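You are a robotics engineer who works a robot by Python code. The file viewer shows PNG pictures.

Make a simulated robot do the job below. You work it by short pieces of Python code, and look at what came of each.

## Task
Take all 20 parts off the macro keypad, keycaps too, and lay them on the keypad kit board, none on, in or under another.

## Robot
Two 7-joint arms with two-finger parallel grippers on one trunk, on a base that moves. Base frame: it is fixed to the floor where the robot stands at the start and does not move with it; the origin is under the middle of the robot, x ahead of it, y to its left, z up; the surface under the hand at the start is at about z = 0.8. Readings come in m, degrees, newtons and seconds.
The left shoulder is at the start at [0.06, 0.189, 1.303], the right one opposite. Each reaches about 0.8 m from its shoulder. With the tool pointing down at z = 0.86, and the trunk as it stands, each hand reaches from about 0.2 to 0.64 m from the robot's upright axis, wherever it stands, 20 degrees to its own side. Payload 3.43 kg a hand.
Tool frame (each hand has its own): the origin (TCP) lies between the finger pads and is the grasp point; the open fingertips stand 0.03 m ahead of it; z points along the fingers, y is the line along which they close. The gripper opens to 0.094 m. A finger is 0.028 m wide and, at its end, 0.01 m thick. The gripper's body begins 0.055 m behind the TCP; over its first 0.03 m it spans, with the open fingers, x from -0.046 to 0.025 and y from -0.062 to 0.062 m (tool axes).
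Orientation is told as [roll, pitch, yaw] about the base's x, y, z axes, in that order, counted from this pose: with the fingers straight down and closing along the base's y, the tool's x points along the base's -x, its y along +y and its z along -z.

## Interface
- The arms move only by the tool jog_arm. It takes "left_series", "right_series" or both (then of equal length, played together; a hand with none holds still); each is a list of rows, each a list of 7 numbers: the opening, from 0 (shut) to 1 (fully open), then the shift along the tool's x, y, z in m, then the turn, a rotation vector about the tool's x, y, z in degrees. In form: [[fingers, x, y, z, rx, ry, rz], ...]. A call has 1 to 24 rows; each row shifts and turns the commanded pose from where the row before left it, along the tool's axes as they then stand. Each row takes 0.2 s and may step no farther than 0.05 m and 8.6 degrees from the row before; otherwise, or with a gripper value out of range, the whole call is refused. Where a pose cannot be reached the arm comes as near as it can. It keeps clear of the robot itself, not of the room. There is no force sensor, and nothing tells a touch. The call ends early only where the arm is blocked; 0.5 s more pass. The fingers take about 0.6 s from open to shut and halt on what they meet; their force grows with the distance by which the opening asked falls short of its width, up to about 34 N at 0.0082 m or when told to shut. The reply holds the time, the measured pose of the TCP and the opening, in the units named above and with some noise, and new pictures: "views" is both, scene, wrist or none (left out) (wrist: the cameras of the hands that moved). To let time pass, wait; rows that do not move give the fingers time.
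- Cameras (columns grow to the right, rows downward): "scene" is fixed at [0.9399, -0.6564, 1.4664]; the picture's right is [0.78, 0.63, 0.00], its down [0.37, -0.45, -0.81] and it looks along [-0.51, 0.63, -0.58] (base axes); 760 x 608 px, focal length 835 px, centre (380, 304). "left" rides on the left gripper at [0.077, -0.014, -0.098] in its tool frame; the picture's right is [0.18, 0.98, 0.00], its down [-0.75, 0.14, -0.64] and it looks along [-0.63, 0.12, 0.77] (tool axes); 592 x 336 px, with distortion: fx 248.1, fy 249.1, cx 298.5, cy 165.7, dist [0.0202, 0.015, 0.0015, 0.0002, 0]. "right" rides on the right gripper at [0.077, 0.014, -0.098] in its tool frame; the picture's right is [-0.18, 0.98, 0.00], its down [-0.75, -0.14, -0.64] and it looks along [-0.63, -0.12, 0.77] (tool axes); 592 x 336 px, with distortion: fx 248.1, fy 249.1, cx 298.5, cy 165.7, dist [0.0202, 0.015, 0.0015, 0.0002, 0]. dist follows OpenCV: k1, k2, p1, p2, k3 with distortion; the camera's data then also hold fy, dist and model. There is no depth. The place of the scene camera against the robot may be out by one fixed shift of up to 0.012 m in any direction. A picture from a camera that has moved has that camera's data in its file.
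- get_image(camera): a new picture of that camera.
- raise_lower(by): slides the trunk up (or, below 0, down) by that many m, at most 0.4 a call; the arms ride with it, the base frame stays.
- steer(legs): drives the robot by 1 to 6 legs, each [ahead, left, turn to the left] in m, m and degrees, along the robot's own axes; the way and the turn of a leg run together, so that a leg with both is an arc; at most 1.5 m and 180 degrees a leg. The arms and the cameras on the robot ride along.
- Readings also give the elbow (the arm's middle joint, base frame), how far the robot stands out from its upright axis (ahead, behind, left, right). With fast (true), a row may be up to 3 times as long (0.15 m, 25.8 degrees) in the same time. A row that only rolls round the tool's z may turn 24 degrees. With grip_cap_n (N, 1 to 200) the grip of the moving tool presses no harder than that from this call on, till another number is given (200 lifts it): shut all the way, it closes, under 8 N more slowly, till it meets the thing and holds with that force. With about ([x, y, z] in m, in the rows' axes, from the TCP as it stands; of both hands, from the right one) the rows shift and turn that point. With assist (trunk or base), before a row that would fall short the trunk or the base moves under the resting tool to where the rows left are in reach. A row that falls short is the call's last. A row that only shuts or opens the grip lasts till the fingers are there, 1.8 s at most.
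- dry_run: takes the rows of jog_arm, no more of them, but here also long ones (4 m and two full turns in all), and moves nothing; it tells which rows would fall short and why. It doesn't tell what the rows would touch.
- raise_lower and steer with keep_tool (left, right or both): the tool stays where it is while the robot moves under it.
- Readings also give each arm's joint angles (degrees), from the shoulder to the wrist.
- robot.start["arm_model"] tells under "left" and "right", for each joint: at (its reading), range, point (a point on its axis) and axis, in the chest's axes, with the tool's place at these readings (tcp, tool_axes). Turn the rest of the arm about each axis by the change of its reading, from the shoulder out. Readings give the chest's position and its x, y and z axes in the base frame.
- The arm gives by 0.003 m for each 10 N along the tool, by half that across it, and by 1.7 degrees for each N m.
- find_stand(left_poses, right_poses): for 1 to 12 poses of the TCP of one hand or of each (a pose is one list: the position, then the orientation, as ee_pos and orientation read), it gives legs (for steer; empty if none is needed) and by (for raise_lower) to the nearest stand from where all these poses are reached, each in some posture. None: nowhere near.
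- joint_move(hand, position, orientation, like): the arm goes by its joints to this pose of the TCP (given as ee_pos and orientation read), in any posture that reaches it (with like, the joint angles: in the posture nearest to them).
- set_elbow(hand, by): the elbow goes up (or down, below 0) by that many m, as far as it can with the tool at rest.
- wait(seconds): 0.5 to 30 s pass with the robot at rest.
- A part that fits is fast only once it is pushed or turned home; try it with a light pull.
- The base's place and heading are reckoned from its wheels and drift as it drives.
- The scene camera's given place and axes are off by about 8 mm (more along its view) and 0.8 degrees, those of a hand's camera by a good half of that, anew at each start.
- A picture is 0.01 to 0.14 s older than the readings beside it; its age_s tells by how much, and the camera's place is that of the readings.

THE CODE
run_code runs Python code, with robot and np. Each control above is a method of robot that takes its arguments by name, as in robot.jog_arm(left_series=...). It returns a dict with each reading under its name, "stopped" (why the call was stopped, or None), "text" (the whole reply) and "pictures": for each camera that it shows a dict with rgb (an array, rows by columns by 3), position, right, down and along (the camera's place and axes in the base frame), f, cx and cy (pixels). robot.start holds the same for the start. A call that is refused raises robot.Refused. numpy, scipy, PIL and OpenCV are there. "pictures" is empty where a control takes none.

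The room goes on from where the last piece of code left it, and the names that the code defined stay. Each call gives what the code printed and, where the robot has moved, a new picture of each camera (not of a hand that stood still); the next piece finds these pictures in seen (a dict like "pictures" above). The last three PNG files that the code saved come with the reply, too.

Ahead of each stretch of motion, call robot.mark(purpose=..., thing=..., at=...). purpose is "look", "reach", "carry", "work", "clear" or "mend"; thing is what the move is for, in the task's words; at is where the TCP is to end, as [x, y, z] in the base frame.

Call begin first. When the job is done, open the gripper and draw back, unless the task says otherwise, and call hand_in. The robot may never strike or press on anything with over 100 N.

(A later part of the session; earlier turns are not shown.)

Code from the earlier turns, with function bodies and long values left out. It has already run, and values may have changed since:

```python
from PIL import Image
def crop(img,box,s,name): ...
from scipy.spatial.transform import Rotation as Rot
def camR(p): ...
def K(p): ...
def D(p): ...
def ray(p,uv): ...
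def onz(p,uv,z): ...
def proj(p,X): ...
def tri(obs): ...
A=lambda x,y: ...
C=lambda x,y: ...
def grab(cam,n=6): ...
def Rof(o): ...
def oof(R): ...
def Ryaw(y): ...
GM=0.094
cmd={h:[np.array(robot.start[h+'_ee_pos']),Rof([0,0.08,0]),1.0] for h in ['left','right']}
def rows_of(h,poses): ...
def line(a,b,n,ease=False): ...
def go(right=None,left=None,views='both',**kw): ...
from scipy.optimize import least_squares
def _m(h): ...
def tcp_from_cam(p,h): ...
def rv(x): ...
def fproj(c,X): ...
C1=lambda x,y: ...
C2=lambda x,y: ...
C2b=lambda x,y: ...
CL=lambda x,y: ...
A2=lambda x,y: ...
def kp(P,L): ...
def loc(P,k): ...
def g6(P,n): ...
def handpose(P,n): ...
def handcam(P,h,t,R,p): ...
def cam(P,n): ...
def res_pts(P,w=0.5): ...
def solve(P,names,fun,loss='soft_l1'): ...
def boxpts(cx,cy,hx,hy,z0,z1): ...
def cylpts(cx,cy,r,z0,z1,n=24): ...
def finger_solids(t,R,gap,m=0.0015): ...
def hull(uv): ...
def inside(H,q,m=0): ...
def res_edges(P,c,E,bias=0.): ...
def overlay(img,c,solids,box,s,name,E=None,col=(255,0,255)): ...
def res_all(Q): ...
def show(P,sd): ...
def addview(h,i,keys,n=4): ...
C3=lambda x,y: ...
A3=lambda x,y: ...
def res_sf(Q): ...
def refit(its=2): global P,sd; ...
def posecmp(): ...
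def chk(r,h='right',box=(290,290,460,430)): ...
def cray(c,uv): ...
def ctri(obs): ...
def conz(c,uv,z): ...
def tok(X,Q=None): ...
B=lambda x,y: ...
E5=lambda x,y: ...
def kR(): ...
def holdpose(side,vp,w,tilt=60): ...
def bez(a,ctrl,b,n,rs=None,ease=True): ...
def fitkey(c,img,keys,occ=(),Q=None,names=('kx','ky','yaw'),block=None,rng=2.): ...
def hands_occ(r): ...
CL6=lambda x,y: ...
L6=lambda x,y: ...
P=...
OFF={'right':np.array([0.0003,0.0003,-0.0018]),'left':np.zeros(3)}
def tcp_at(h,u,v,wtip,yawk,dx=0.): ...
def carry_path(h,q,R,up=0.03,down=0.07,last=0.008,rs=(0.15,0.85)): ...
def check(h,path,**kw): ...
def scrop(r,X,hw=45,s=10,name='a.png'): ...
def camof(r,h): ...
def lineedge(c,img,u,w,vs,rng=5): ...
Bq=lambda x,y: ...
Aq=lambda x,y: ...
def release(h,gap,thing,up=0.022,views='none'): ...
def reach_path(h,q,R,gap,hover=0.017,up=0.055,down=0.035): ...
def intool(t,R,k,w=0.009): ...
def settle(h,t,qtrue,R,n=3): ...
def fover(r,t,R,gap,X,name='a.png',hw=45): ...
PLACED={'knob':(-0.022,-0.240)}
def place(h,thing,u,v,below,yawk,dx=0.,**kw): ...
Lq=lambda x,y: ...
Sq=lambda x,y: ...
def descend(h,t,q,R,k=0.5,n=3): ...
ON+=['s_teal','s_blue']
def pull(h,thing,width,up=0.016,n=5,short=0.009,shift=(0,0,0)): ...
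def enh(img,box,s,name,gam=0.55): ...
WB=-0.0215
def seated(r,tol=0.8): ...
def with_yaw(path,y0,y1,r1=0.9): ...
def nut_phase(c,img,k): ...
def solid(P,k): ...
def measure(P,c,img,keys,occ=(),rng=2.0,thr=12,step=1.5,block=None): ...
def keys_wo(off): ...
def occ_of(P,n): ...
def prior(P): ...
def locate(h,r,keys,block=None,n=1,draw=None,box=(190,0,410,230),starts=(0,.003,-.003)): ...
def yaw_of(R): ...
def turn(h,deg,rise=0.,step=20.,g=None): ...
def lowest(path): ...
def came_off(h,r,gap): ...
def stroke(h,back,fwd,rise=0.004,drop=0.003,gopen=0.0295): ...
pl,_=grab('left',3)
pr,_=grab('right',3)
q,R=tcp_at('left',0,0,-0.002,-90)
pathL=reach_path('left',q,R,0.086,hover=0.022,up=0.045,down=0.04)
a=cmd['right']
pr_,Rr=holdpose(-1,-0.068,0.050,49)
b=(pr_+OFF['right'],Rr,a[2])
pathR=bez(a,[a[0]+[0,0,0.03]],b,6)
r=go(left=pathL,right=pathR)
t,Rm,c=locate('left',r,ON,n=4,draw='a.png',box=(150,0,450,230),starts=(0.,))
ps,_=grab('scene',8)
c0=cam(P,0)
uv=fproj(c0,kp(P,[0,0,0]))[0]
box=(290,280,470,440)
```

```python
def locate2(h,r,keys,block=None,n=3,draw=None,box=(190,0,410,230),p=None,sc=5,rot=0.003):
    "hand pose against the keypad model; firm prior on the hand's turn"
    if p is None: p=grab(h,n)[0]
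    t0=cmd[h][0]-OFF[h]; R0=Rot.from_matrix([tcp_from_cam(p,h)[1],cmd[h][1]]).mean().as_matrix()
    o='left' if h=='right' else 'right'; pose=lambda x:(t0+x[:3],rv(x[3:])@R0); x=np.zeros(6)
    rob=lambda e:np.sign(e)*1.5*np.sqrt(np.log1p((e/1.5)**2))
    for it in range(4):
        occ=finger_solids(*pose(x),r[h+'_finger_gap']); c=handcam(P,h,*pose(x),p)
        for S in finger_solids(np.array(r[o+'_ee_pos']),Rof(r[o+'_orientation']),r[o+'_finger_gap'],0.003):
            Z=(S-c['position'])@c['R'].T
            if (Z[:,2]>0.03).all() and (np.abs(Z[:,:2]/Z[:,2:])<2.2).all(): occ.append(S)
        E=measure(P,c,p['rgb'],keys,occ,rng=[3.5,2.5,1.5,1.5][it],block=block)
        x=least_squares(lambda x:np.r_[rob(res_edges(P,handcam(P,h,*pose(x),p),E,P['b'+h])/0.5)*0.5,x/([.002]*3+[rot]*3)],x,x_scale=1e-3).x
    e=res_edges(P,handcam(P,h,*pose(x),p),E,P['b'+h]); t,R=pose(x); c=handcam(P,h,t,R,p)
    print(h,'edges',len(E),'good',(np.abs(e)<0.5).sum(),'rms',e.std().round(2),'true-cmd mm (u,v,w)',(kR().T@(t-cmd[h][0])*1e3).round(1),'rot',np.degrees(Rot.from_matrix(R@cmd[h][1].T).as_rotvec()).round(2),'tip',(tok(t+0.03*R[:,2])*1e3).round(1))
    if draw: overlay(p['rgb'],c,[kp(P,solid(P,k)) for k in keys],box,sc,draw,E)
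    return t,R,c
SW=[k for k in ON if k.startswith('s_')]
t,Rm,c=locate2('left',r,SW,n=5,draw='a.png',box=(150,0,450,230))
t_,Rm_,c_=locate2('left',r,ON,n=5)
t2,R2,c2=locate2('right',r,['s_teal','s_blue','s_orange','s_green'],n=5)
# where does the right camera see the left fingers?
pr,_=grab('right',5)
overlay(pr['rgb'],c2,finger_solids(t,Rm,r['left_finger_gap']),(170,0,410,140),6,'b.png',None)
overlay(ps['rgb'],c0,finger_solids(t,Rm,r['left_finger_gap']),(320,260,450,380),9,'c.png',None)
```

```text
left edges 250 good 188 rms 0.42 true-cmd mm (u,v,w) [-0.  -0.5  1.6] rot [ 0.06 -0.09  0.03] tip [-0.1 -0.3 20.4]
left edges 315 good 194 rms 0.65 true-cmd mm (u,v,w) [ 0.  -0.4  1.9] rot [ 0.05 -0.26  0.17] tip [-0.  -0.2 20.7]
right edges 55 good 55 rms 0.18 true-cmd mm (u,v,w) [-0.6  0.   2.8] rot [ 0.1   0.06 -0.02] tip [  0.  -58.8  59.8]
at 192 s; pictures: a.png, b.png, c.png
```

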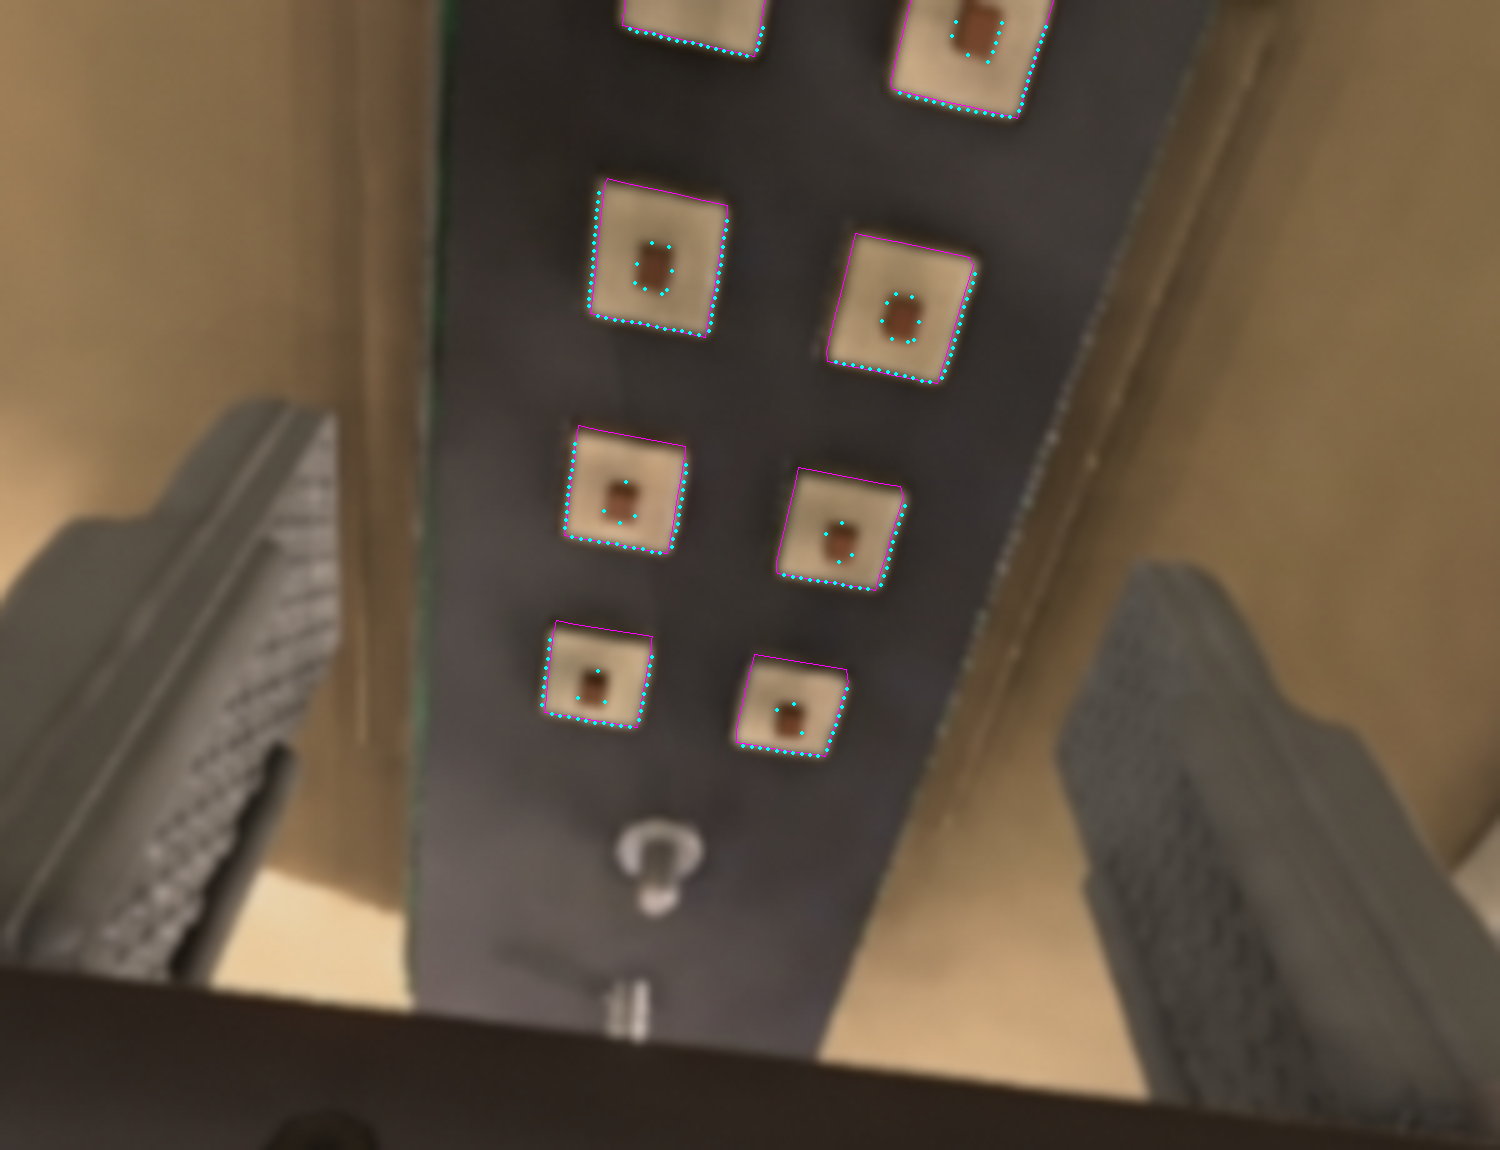

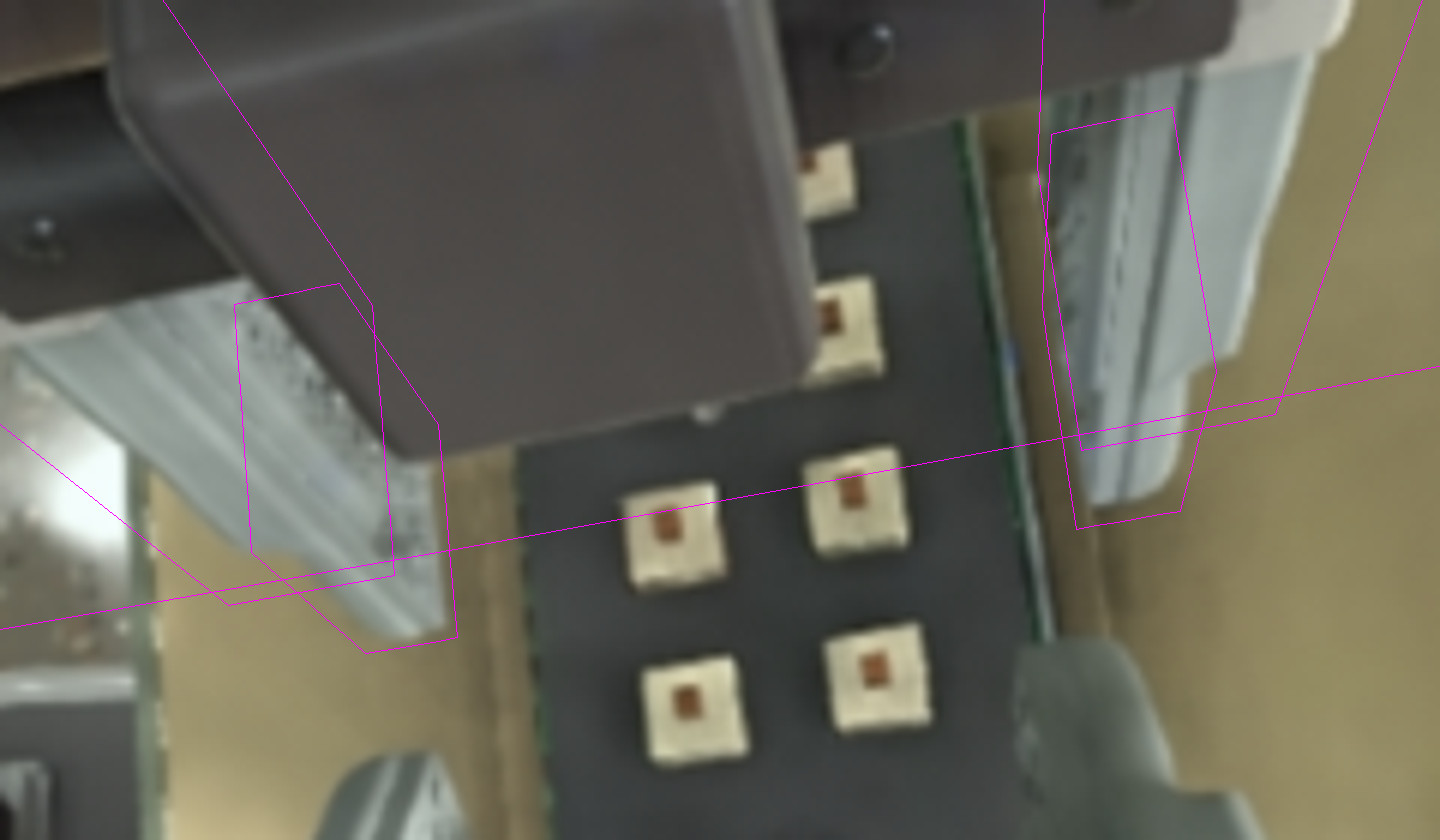

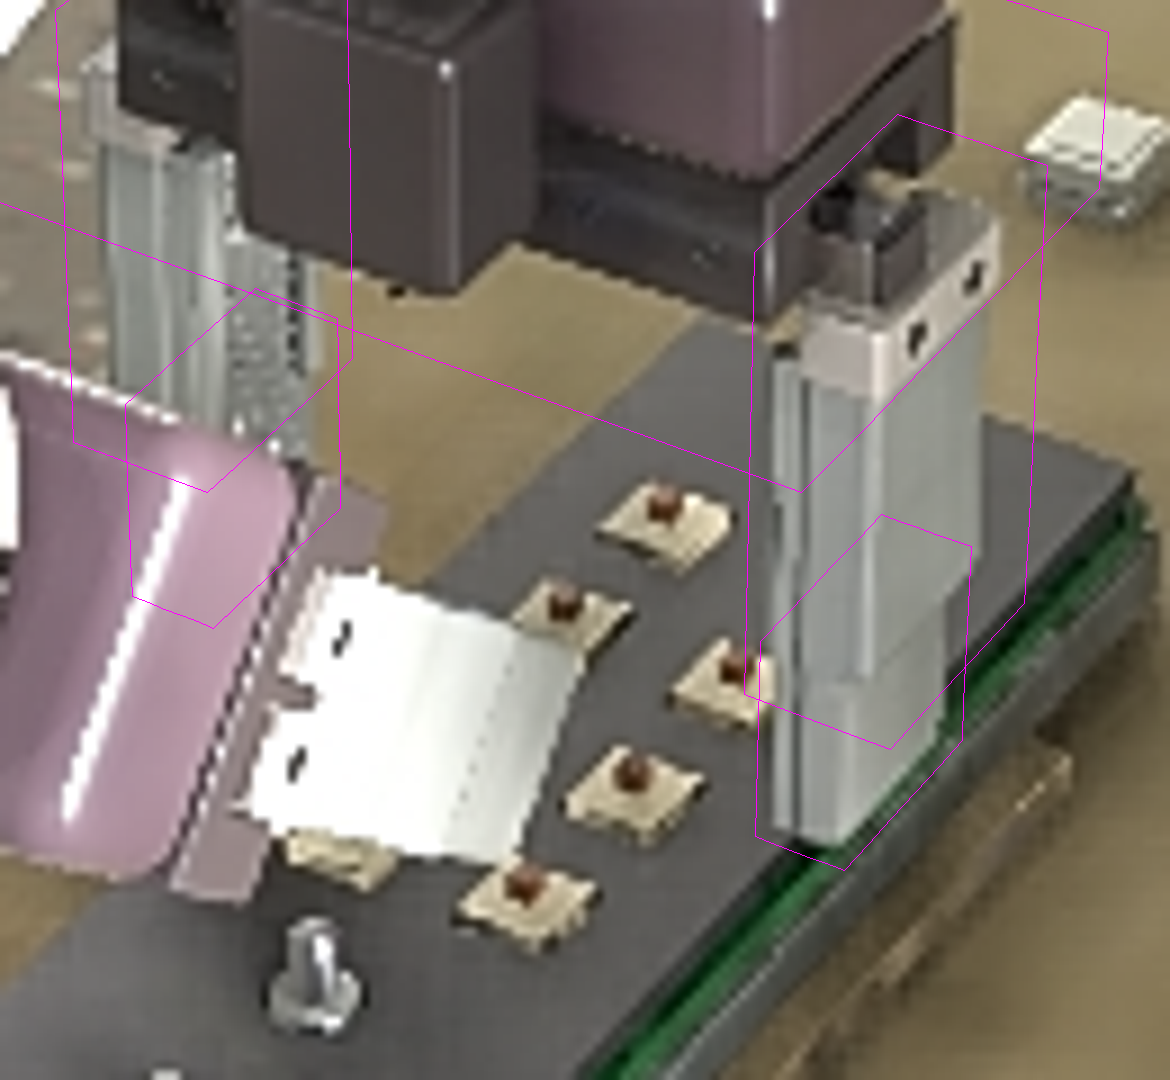

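```python
q,R=tcp_at('left',0,0,-0.0018,-90)
a=cmd['left']
path=line(a,(q,R,0.082/GM),3,ease=True)
path+=[(q,R,0.066/GM),(q,R,0.066/GM)]
check('left',path)
robot.mark(purpose='reach',thing='plate',at=q.tolist())
r=go(left=path)
t,Rm,c=locate2('left',r,SW,n=4,draw='a.png',box=(150,0,450,230))
ps1,_=grab('scene',6); crop(ps1['rgb'],(290,280,470,440),7,'b.png')
```

```text
89 left t 194.5 pos [0.4343, -0.0325, 0.8608] err mm [-0.4 -0.9  2.2] ori [0.1, -0.1, -81.9] gap 0.0719
left edges 322 good 278 rms 0.35 true-cmd mm (u,v,w) [-0.2  0.3  2. ] rot [ 0.01 -0.    0.11] tip [-0.4  0.6 -1. ]
at 195 s; pictures: scene, left, a.png, b.png
```

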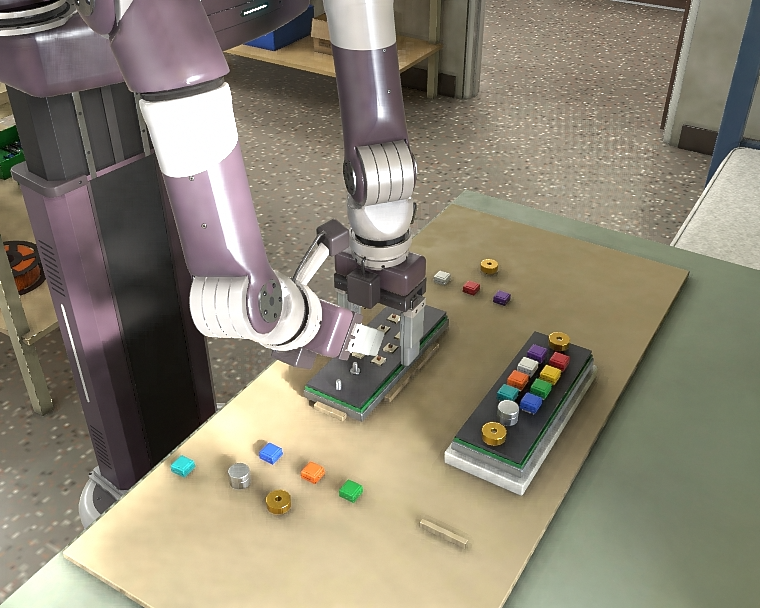

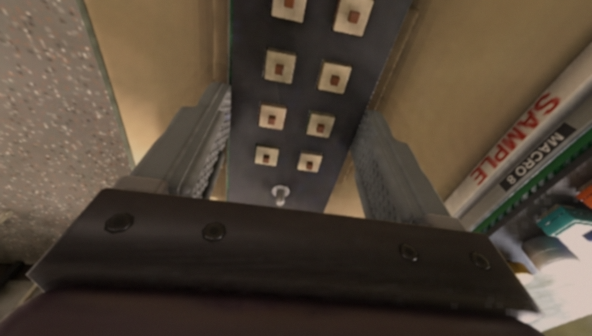

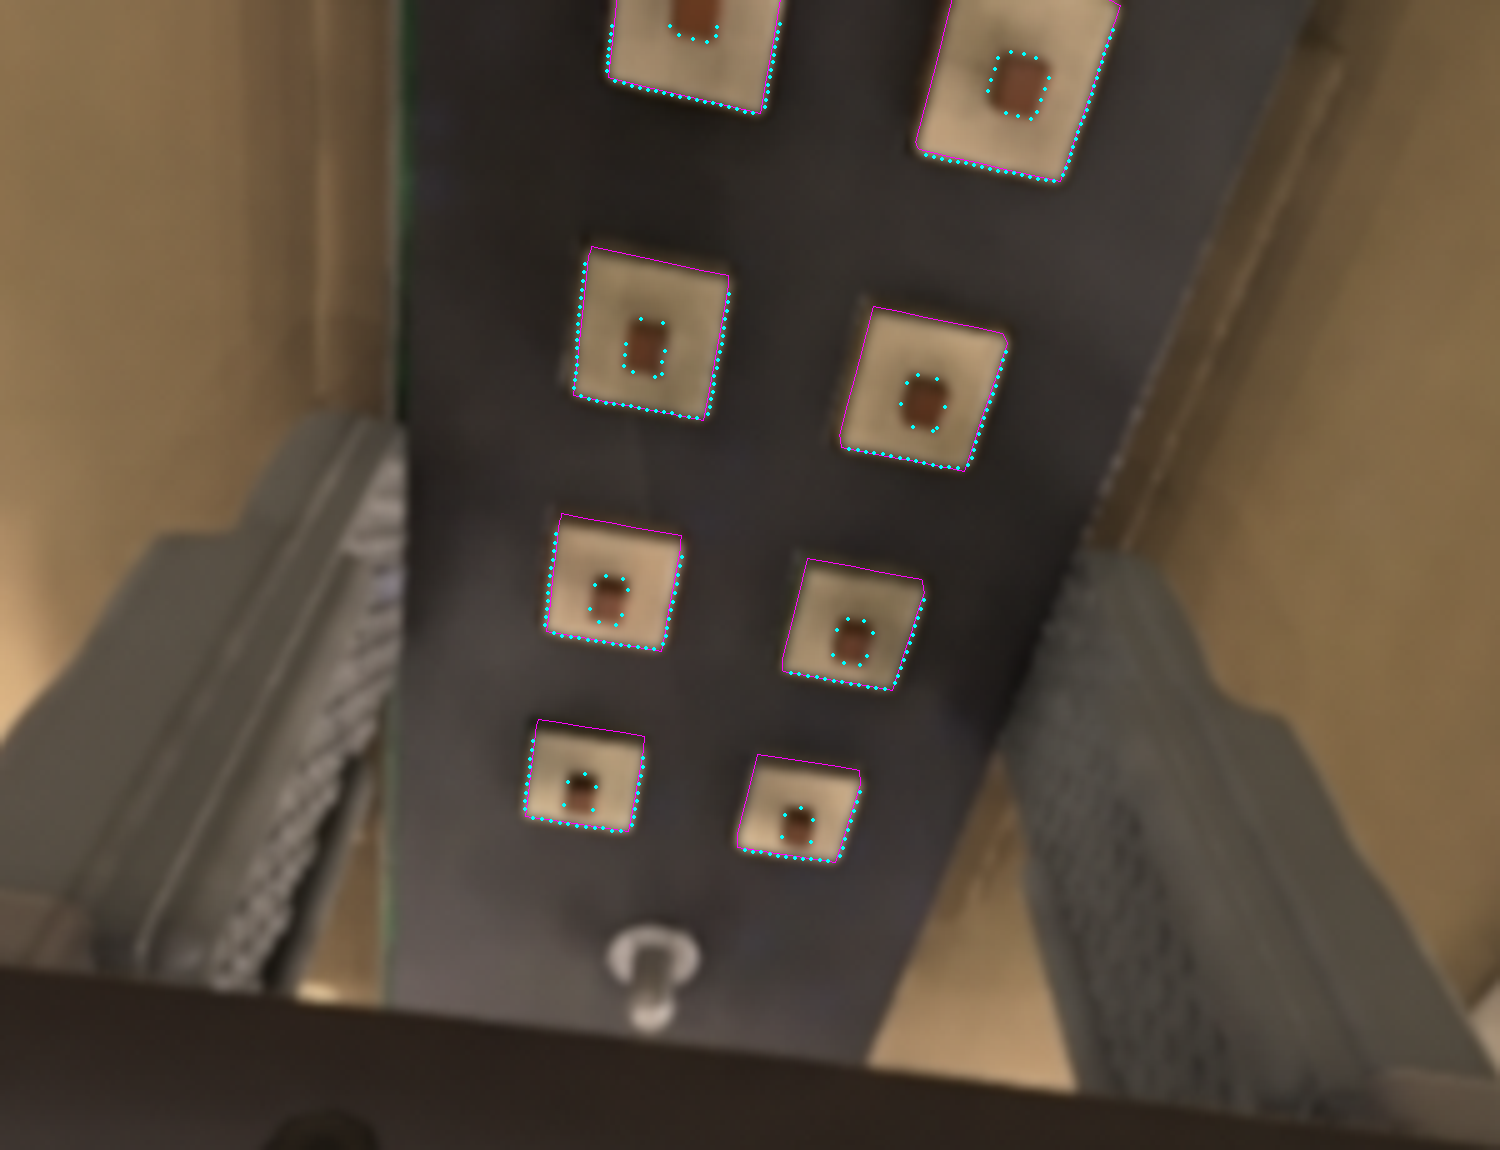

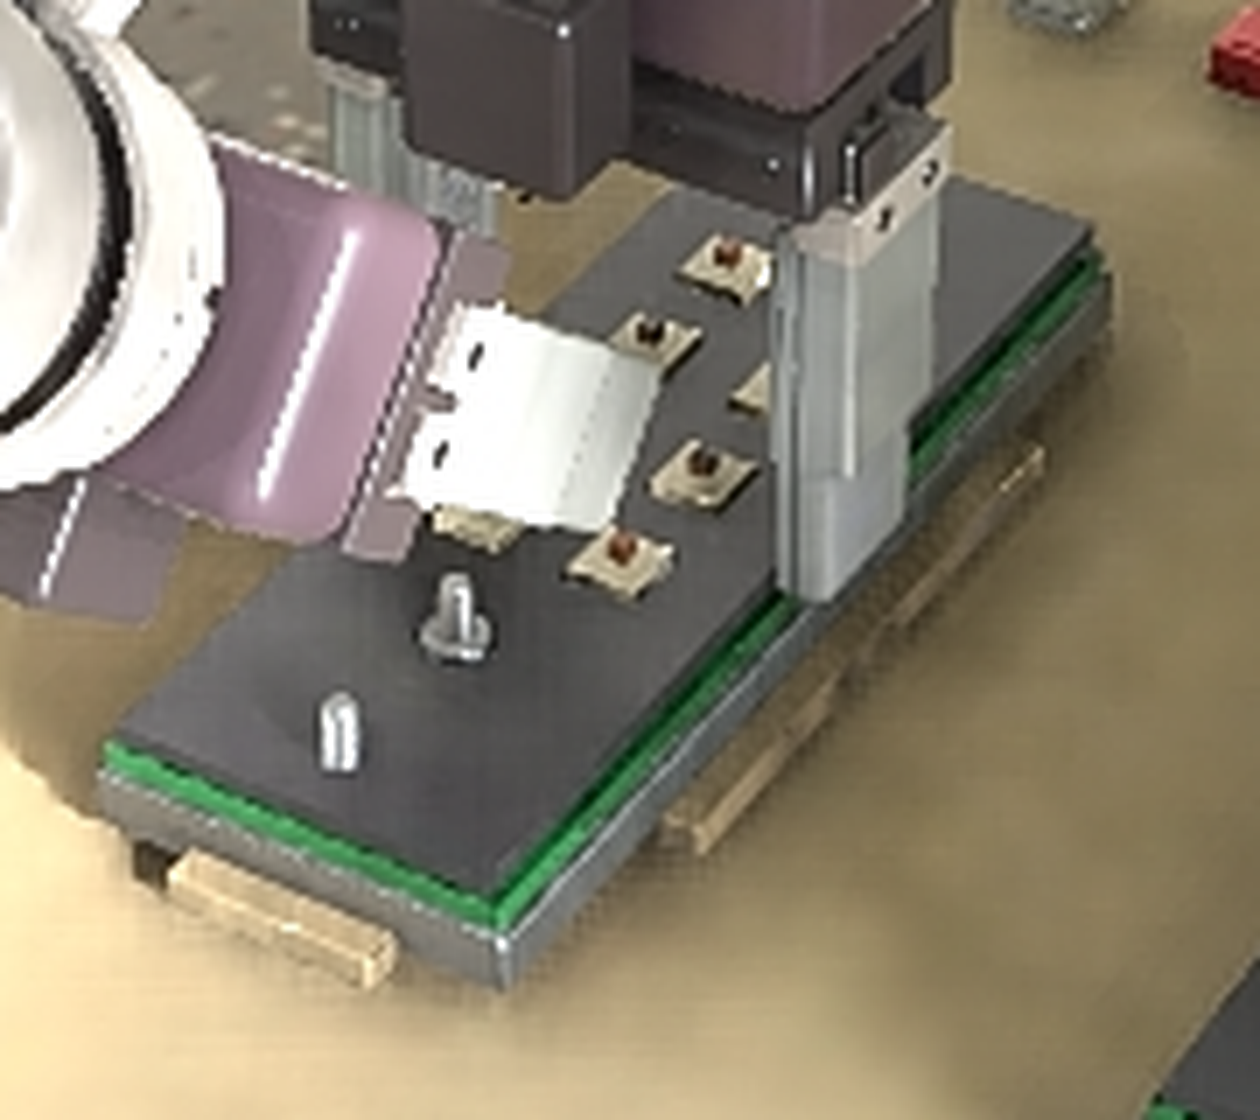

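```python
p,R,g=cmd['left']; PG=p.copy()
robot.mark(purpose='work',thing='plate: lift it off the studs',at=(p+[0,0,0.024]).tolist())
r=go(left=line((p,R,g),(p+[0,0,0.005],R,g),3))
ps2,_=grab('scene',6); crop(ps2['rgb'],(290,280,470,440),7,'b.png')
t,Rm,c=locate2('left',r,SW,n=4,draw='a.png',box=(150,0,450,230))
```

```text
90 left t 195.4 pos [0.4336, -0.0318, 0.8638] err mm [-1.1 -0.2  0.2] ori [0.1, 0.0, -81.9] gap 0.0719
left edges 290 good 232 rms 0.4 true-cmd mm (u,v,w) [0.1 0.6 1.7] rot [ 0.09 -0.02  0.07] tip [-0.   0.9  3.7]
at 195 s; pictures: scene, left, b.png, a.png
```

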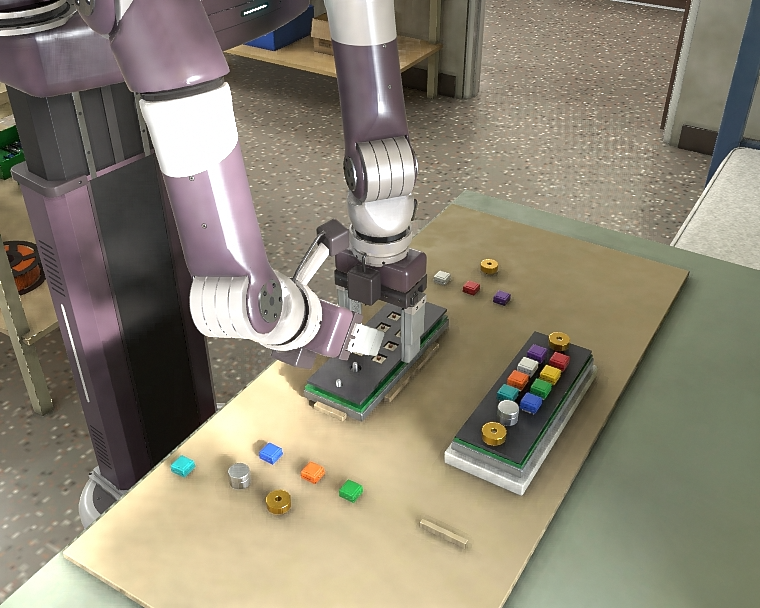

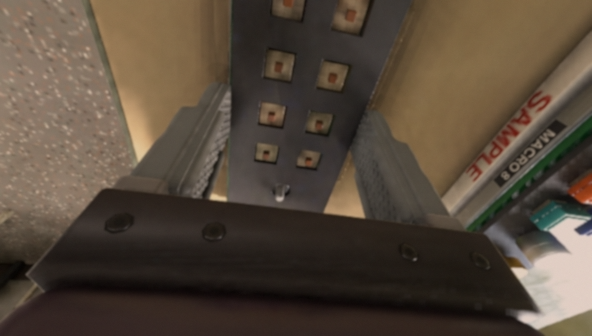

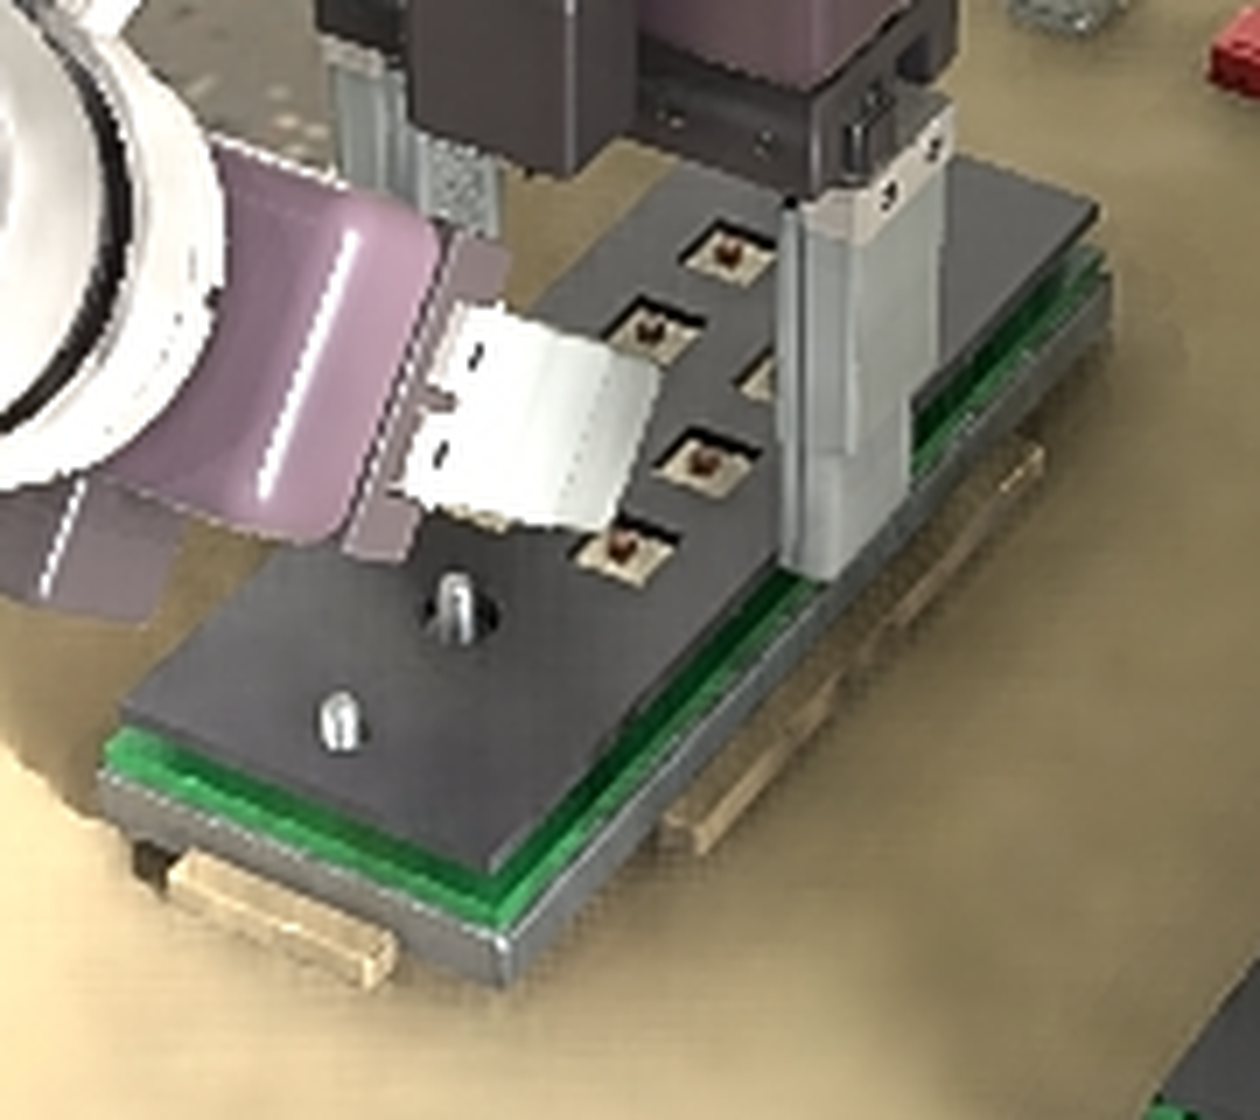

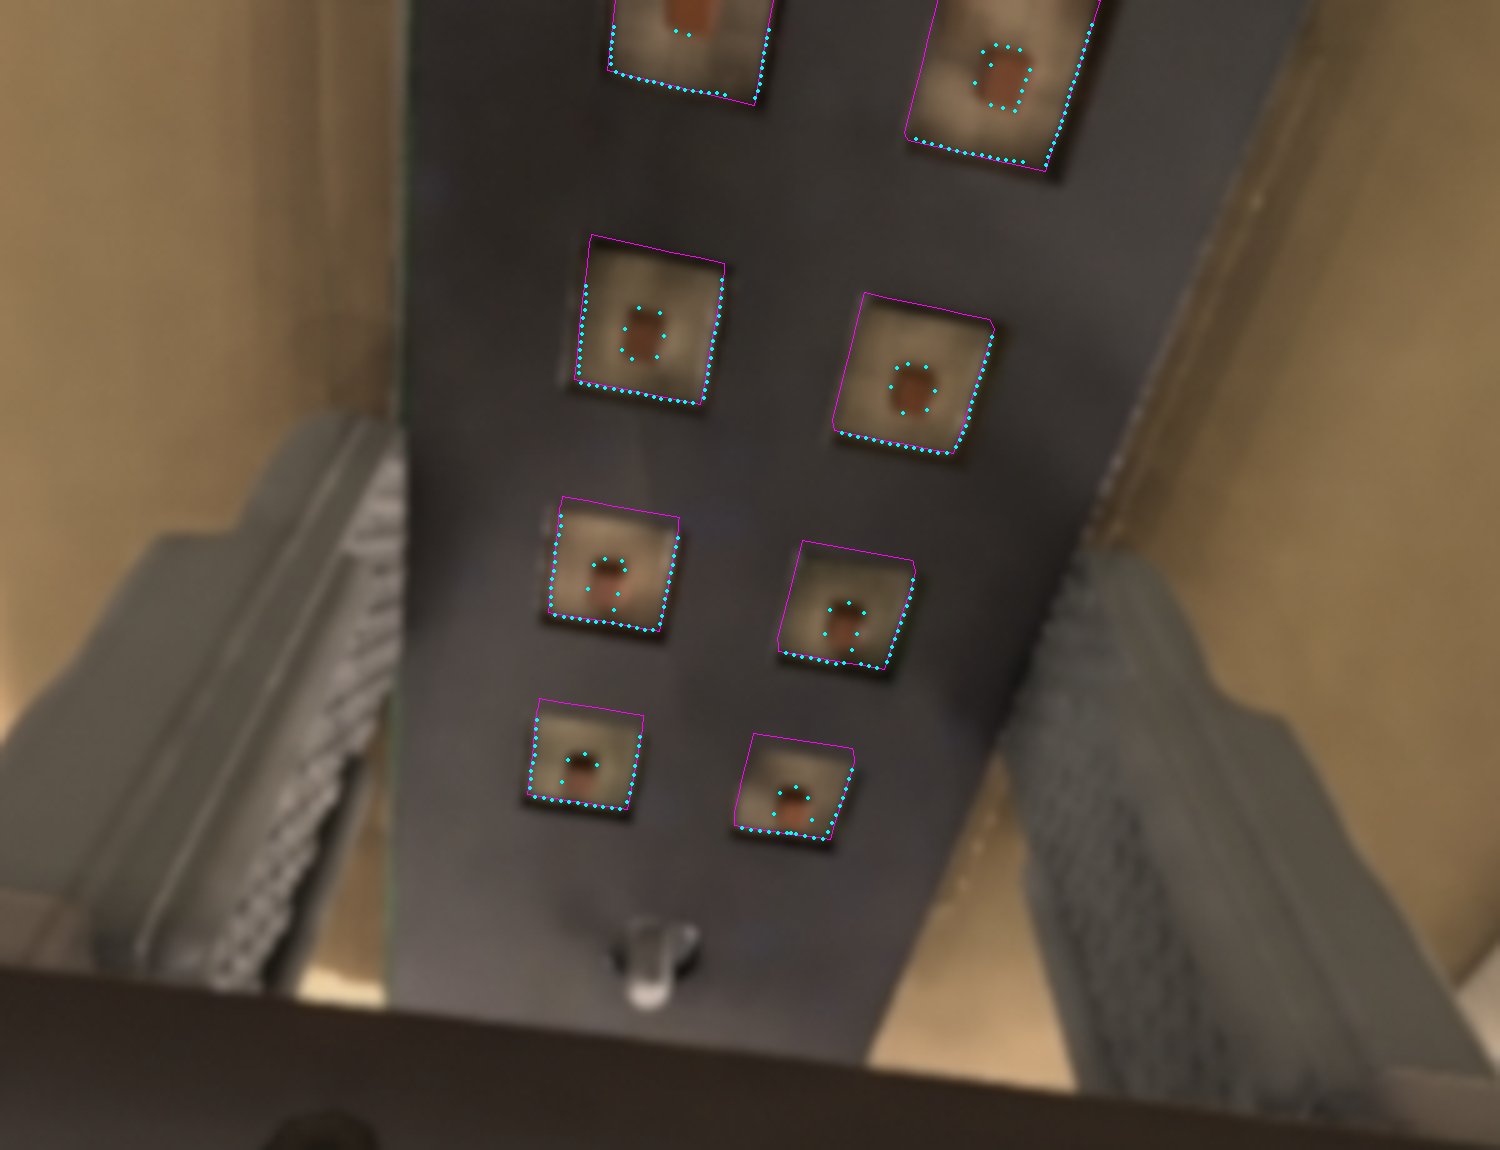

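```python
a=cmd['left']
r=go(left=line(a,(PG+[0,0,0.027],a[1],a[2]),5,ease=True))
ps2,_=grab('scene',6); crop(ps2['rgb'],(290,270,470,440),7,'b.png')
pr,_=grab('right',3); crop(pr['rgb'],(170,0,410,230),5,'a.png')
```

```text
91 left t 196.9 pos [0.435, -0.0314, 0.8862] err mm [0.3 0.2 0.6] ori [0.1, 0.0, -81.9] gap 0.0719
at 197 s; pictures: scene, left, b.png, a.png
```

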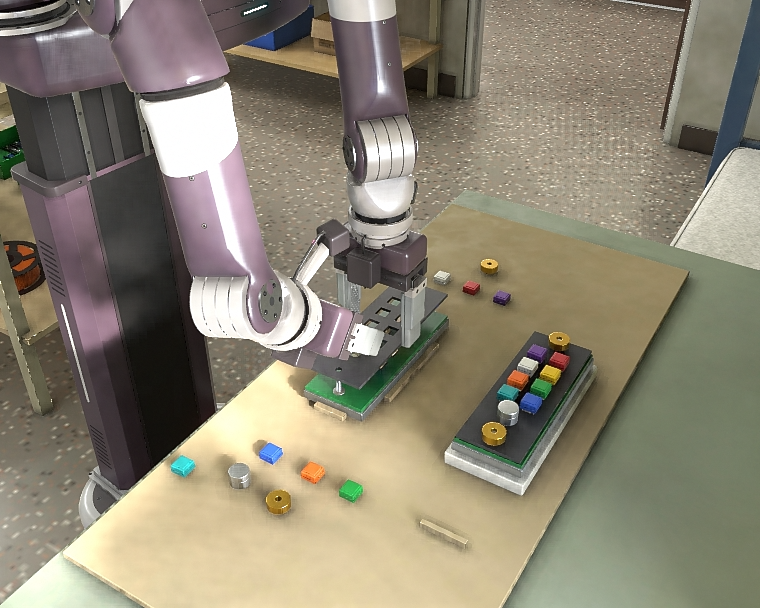

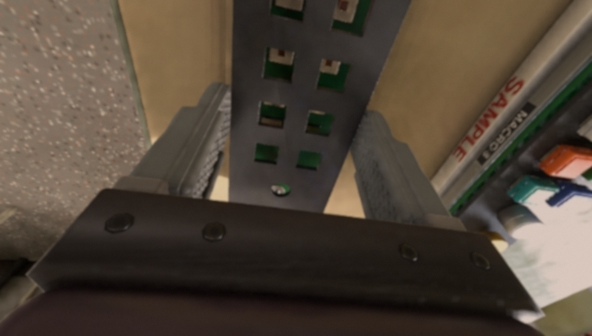

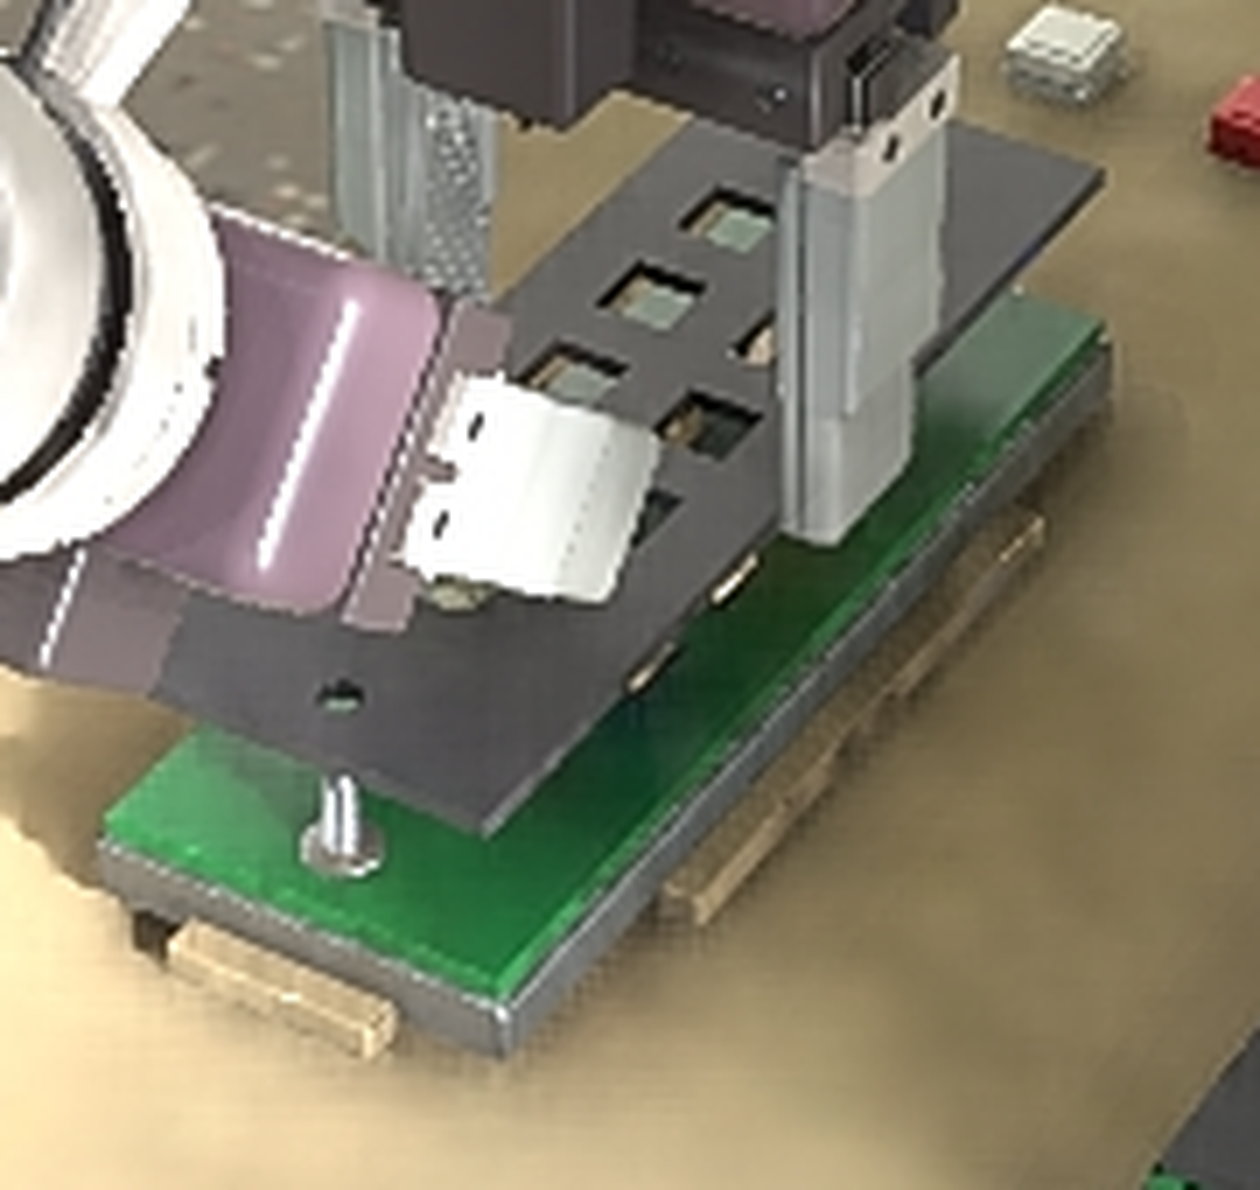

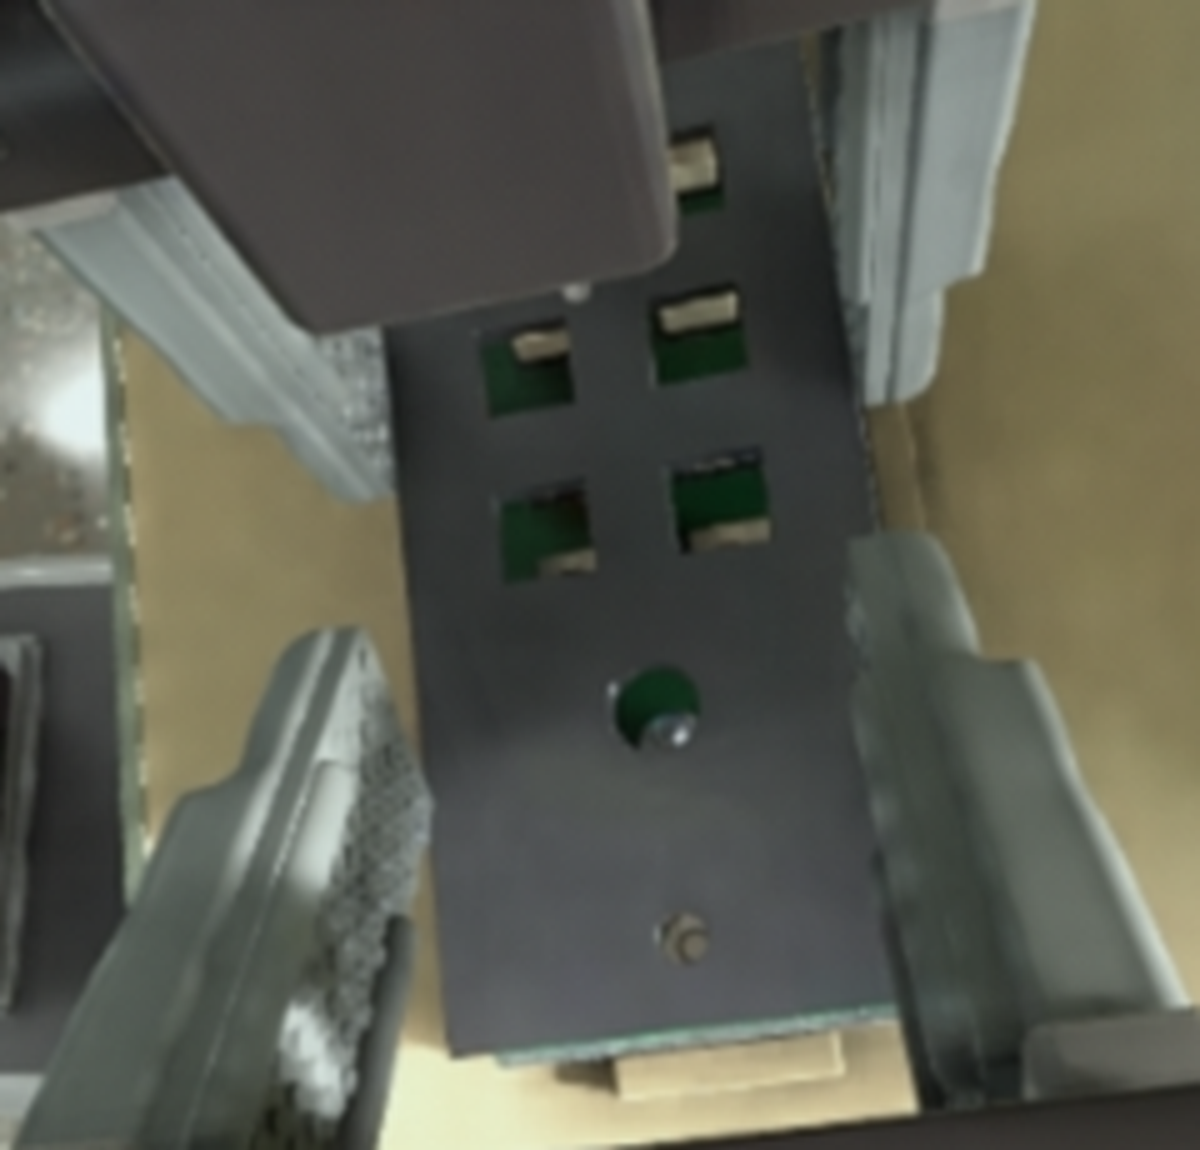

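```python
q,R=tcp_at('left',0.148,0.252,WB+0.0003,-90)
a=cmd['left']; b=(q+[0,0,0.008],R,a[2])
c1=a[0]+kR()@[0.01,0.10,0.03]; c2=q+kR()@[-0.035,0.01,0.10]
path=bez(a,[c1,c2],b,13)+line(b,(q,R,a[2]),2)
print(np.array([tok(p-OFF['left'])-[0,0,.03] for p,_,_ in path]).round(3)*1e3)
check('left',path)
```

```text
[[  2.  14.  29.]
 [  6.  33.  34.]
 [ 13.  56.  40.]
 [ 22.  82.  45.]
 [ 34. 109.  49.]
 [ 48. 138.  51.]
 [ 64. 167.  52.]
 [ 82. 194.  49.]
 [100. 217.  43.]
 [117. 236.  32.]
 [131. 248.  17.]
 [142. 252.   1.]
 [148. 252. -13.]
 [148. 252. -17.]
 [148. 252. -21.]]
at 197 s; pictures: scene
```

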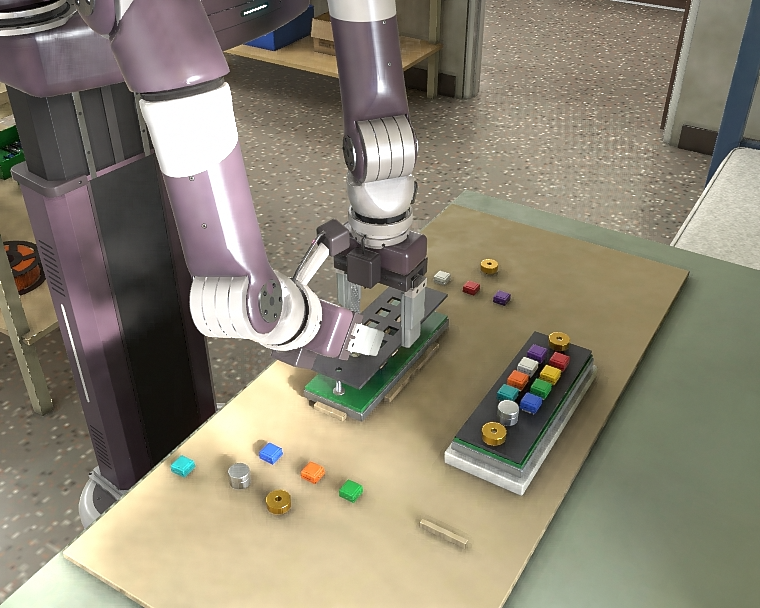

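```python
robot.mark(purpose='carry',thing='plate to the keypad kit board',at=q.tolist())
r=go(left=path); PLACED['plate']=(0.148,0.252)
ON=[k for k in ON if k!='plate']
ps3,_=grab('scene',8); crop(ps3['rgb'],(290,280,470,440),7,'b.png'); crop(ps3['rgb'],(460,190,680,380),5,'a.png')
pr,_=grab('right',5); crop(pr['rgb'],(190,0,410,230),5,'c.png')
```

```text
92 left t 200.6 pos [0.5453, 0.2394, 0.8407] err mm [-1.1  1.   1.5] ori [0.2, 0.0, -81.9] gap 0.0719
at 201 s; pictures: scene, left, b.png, a.png, c.png
```

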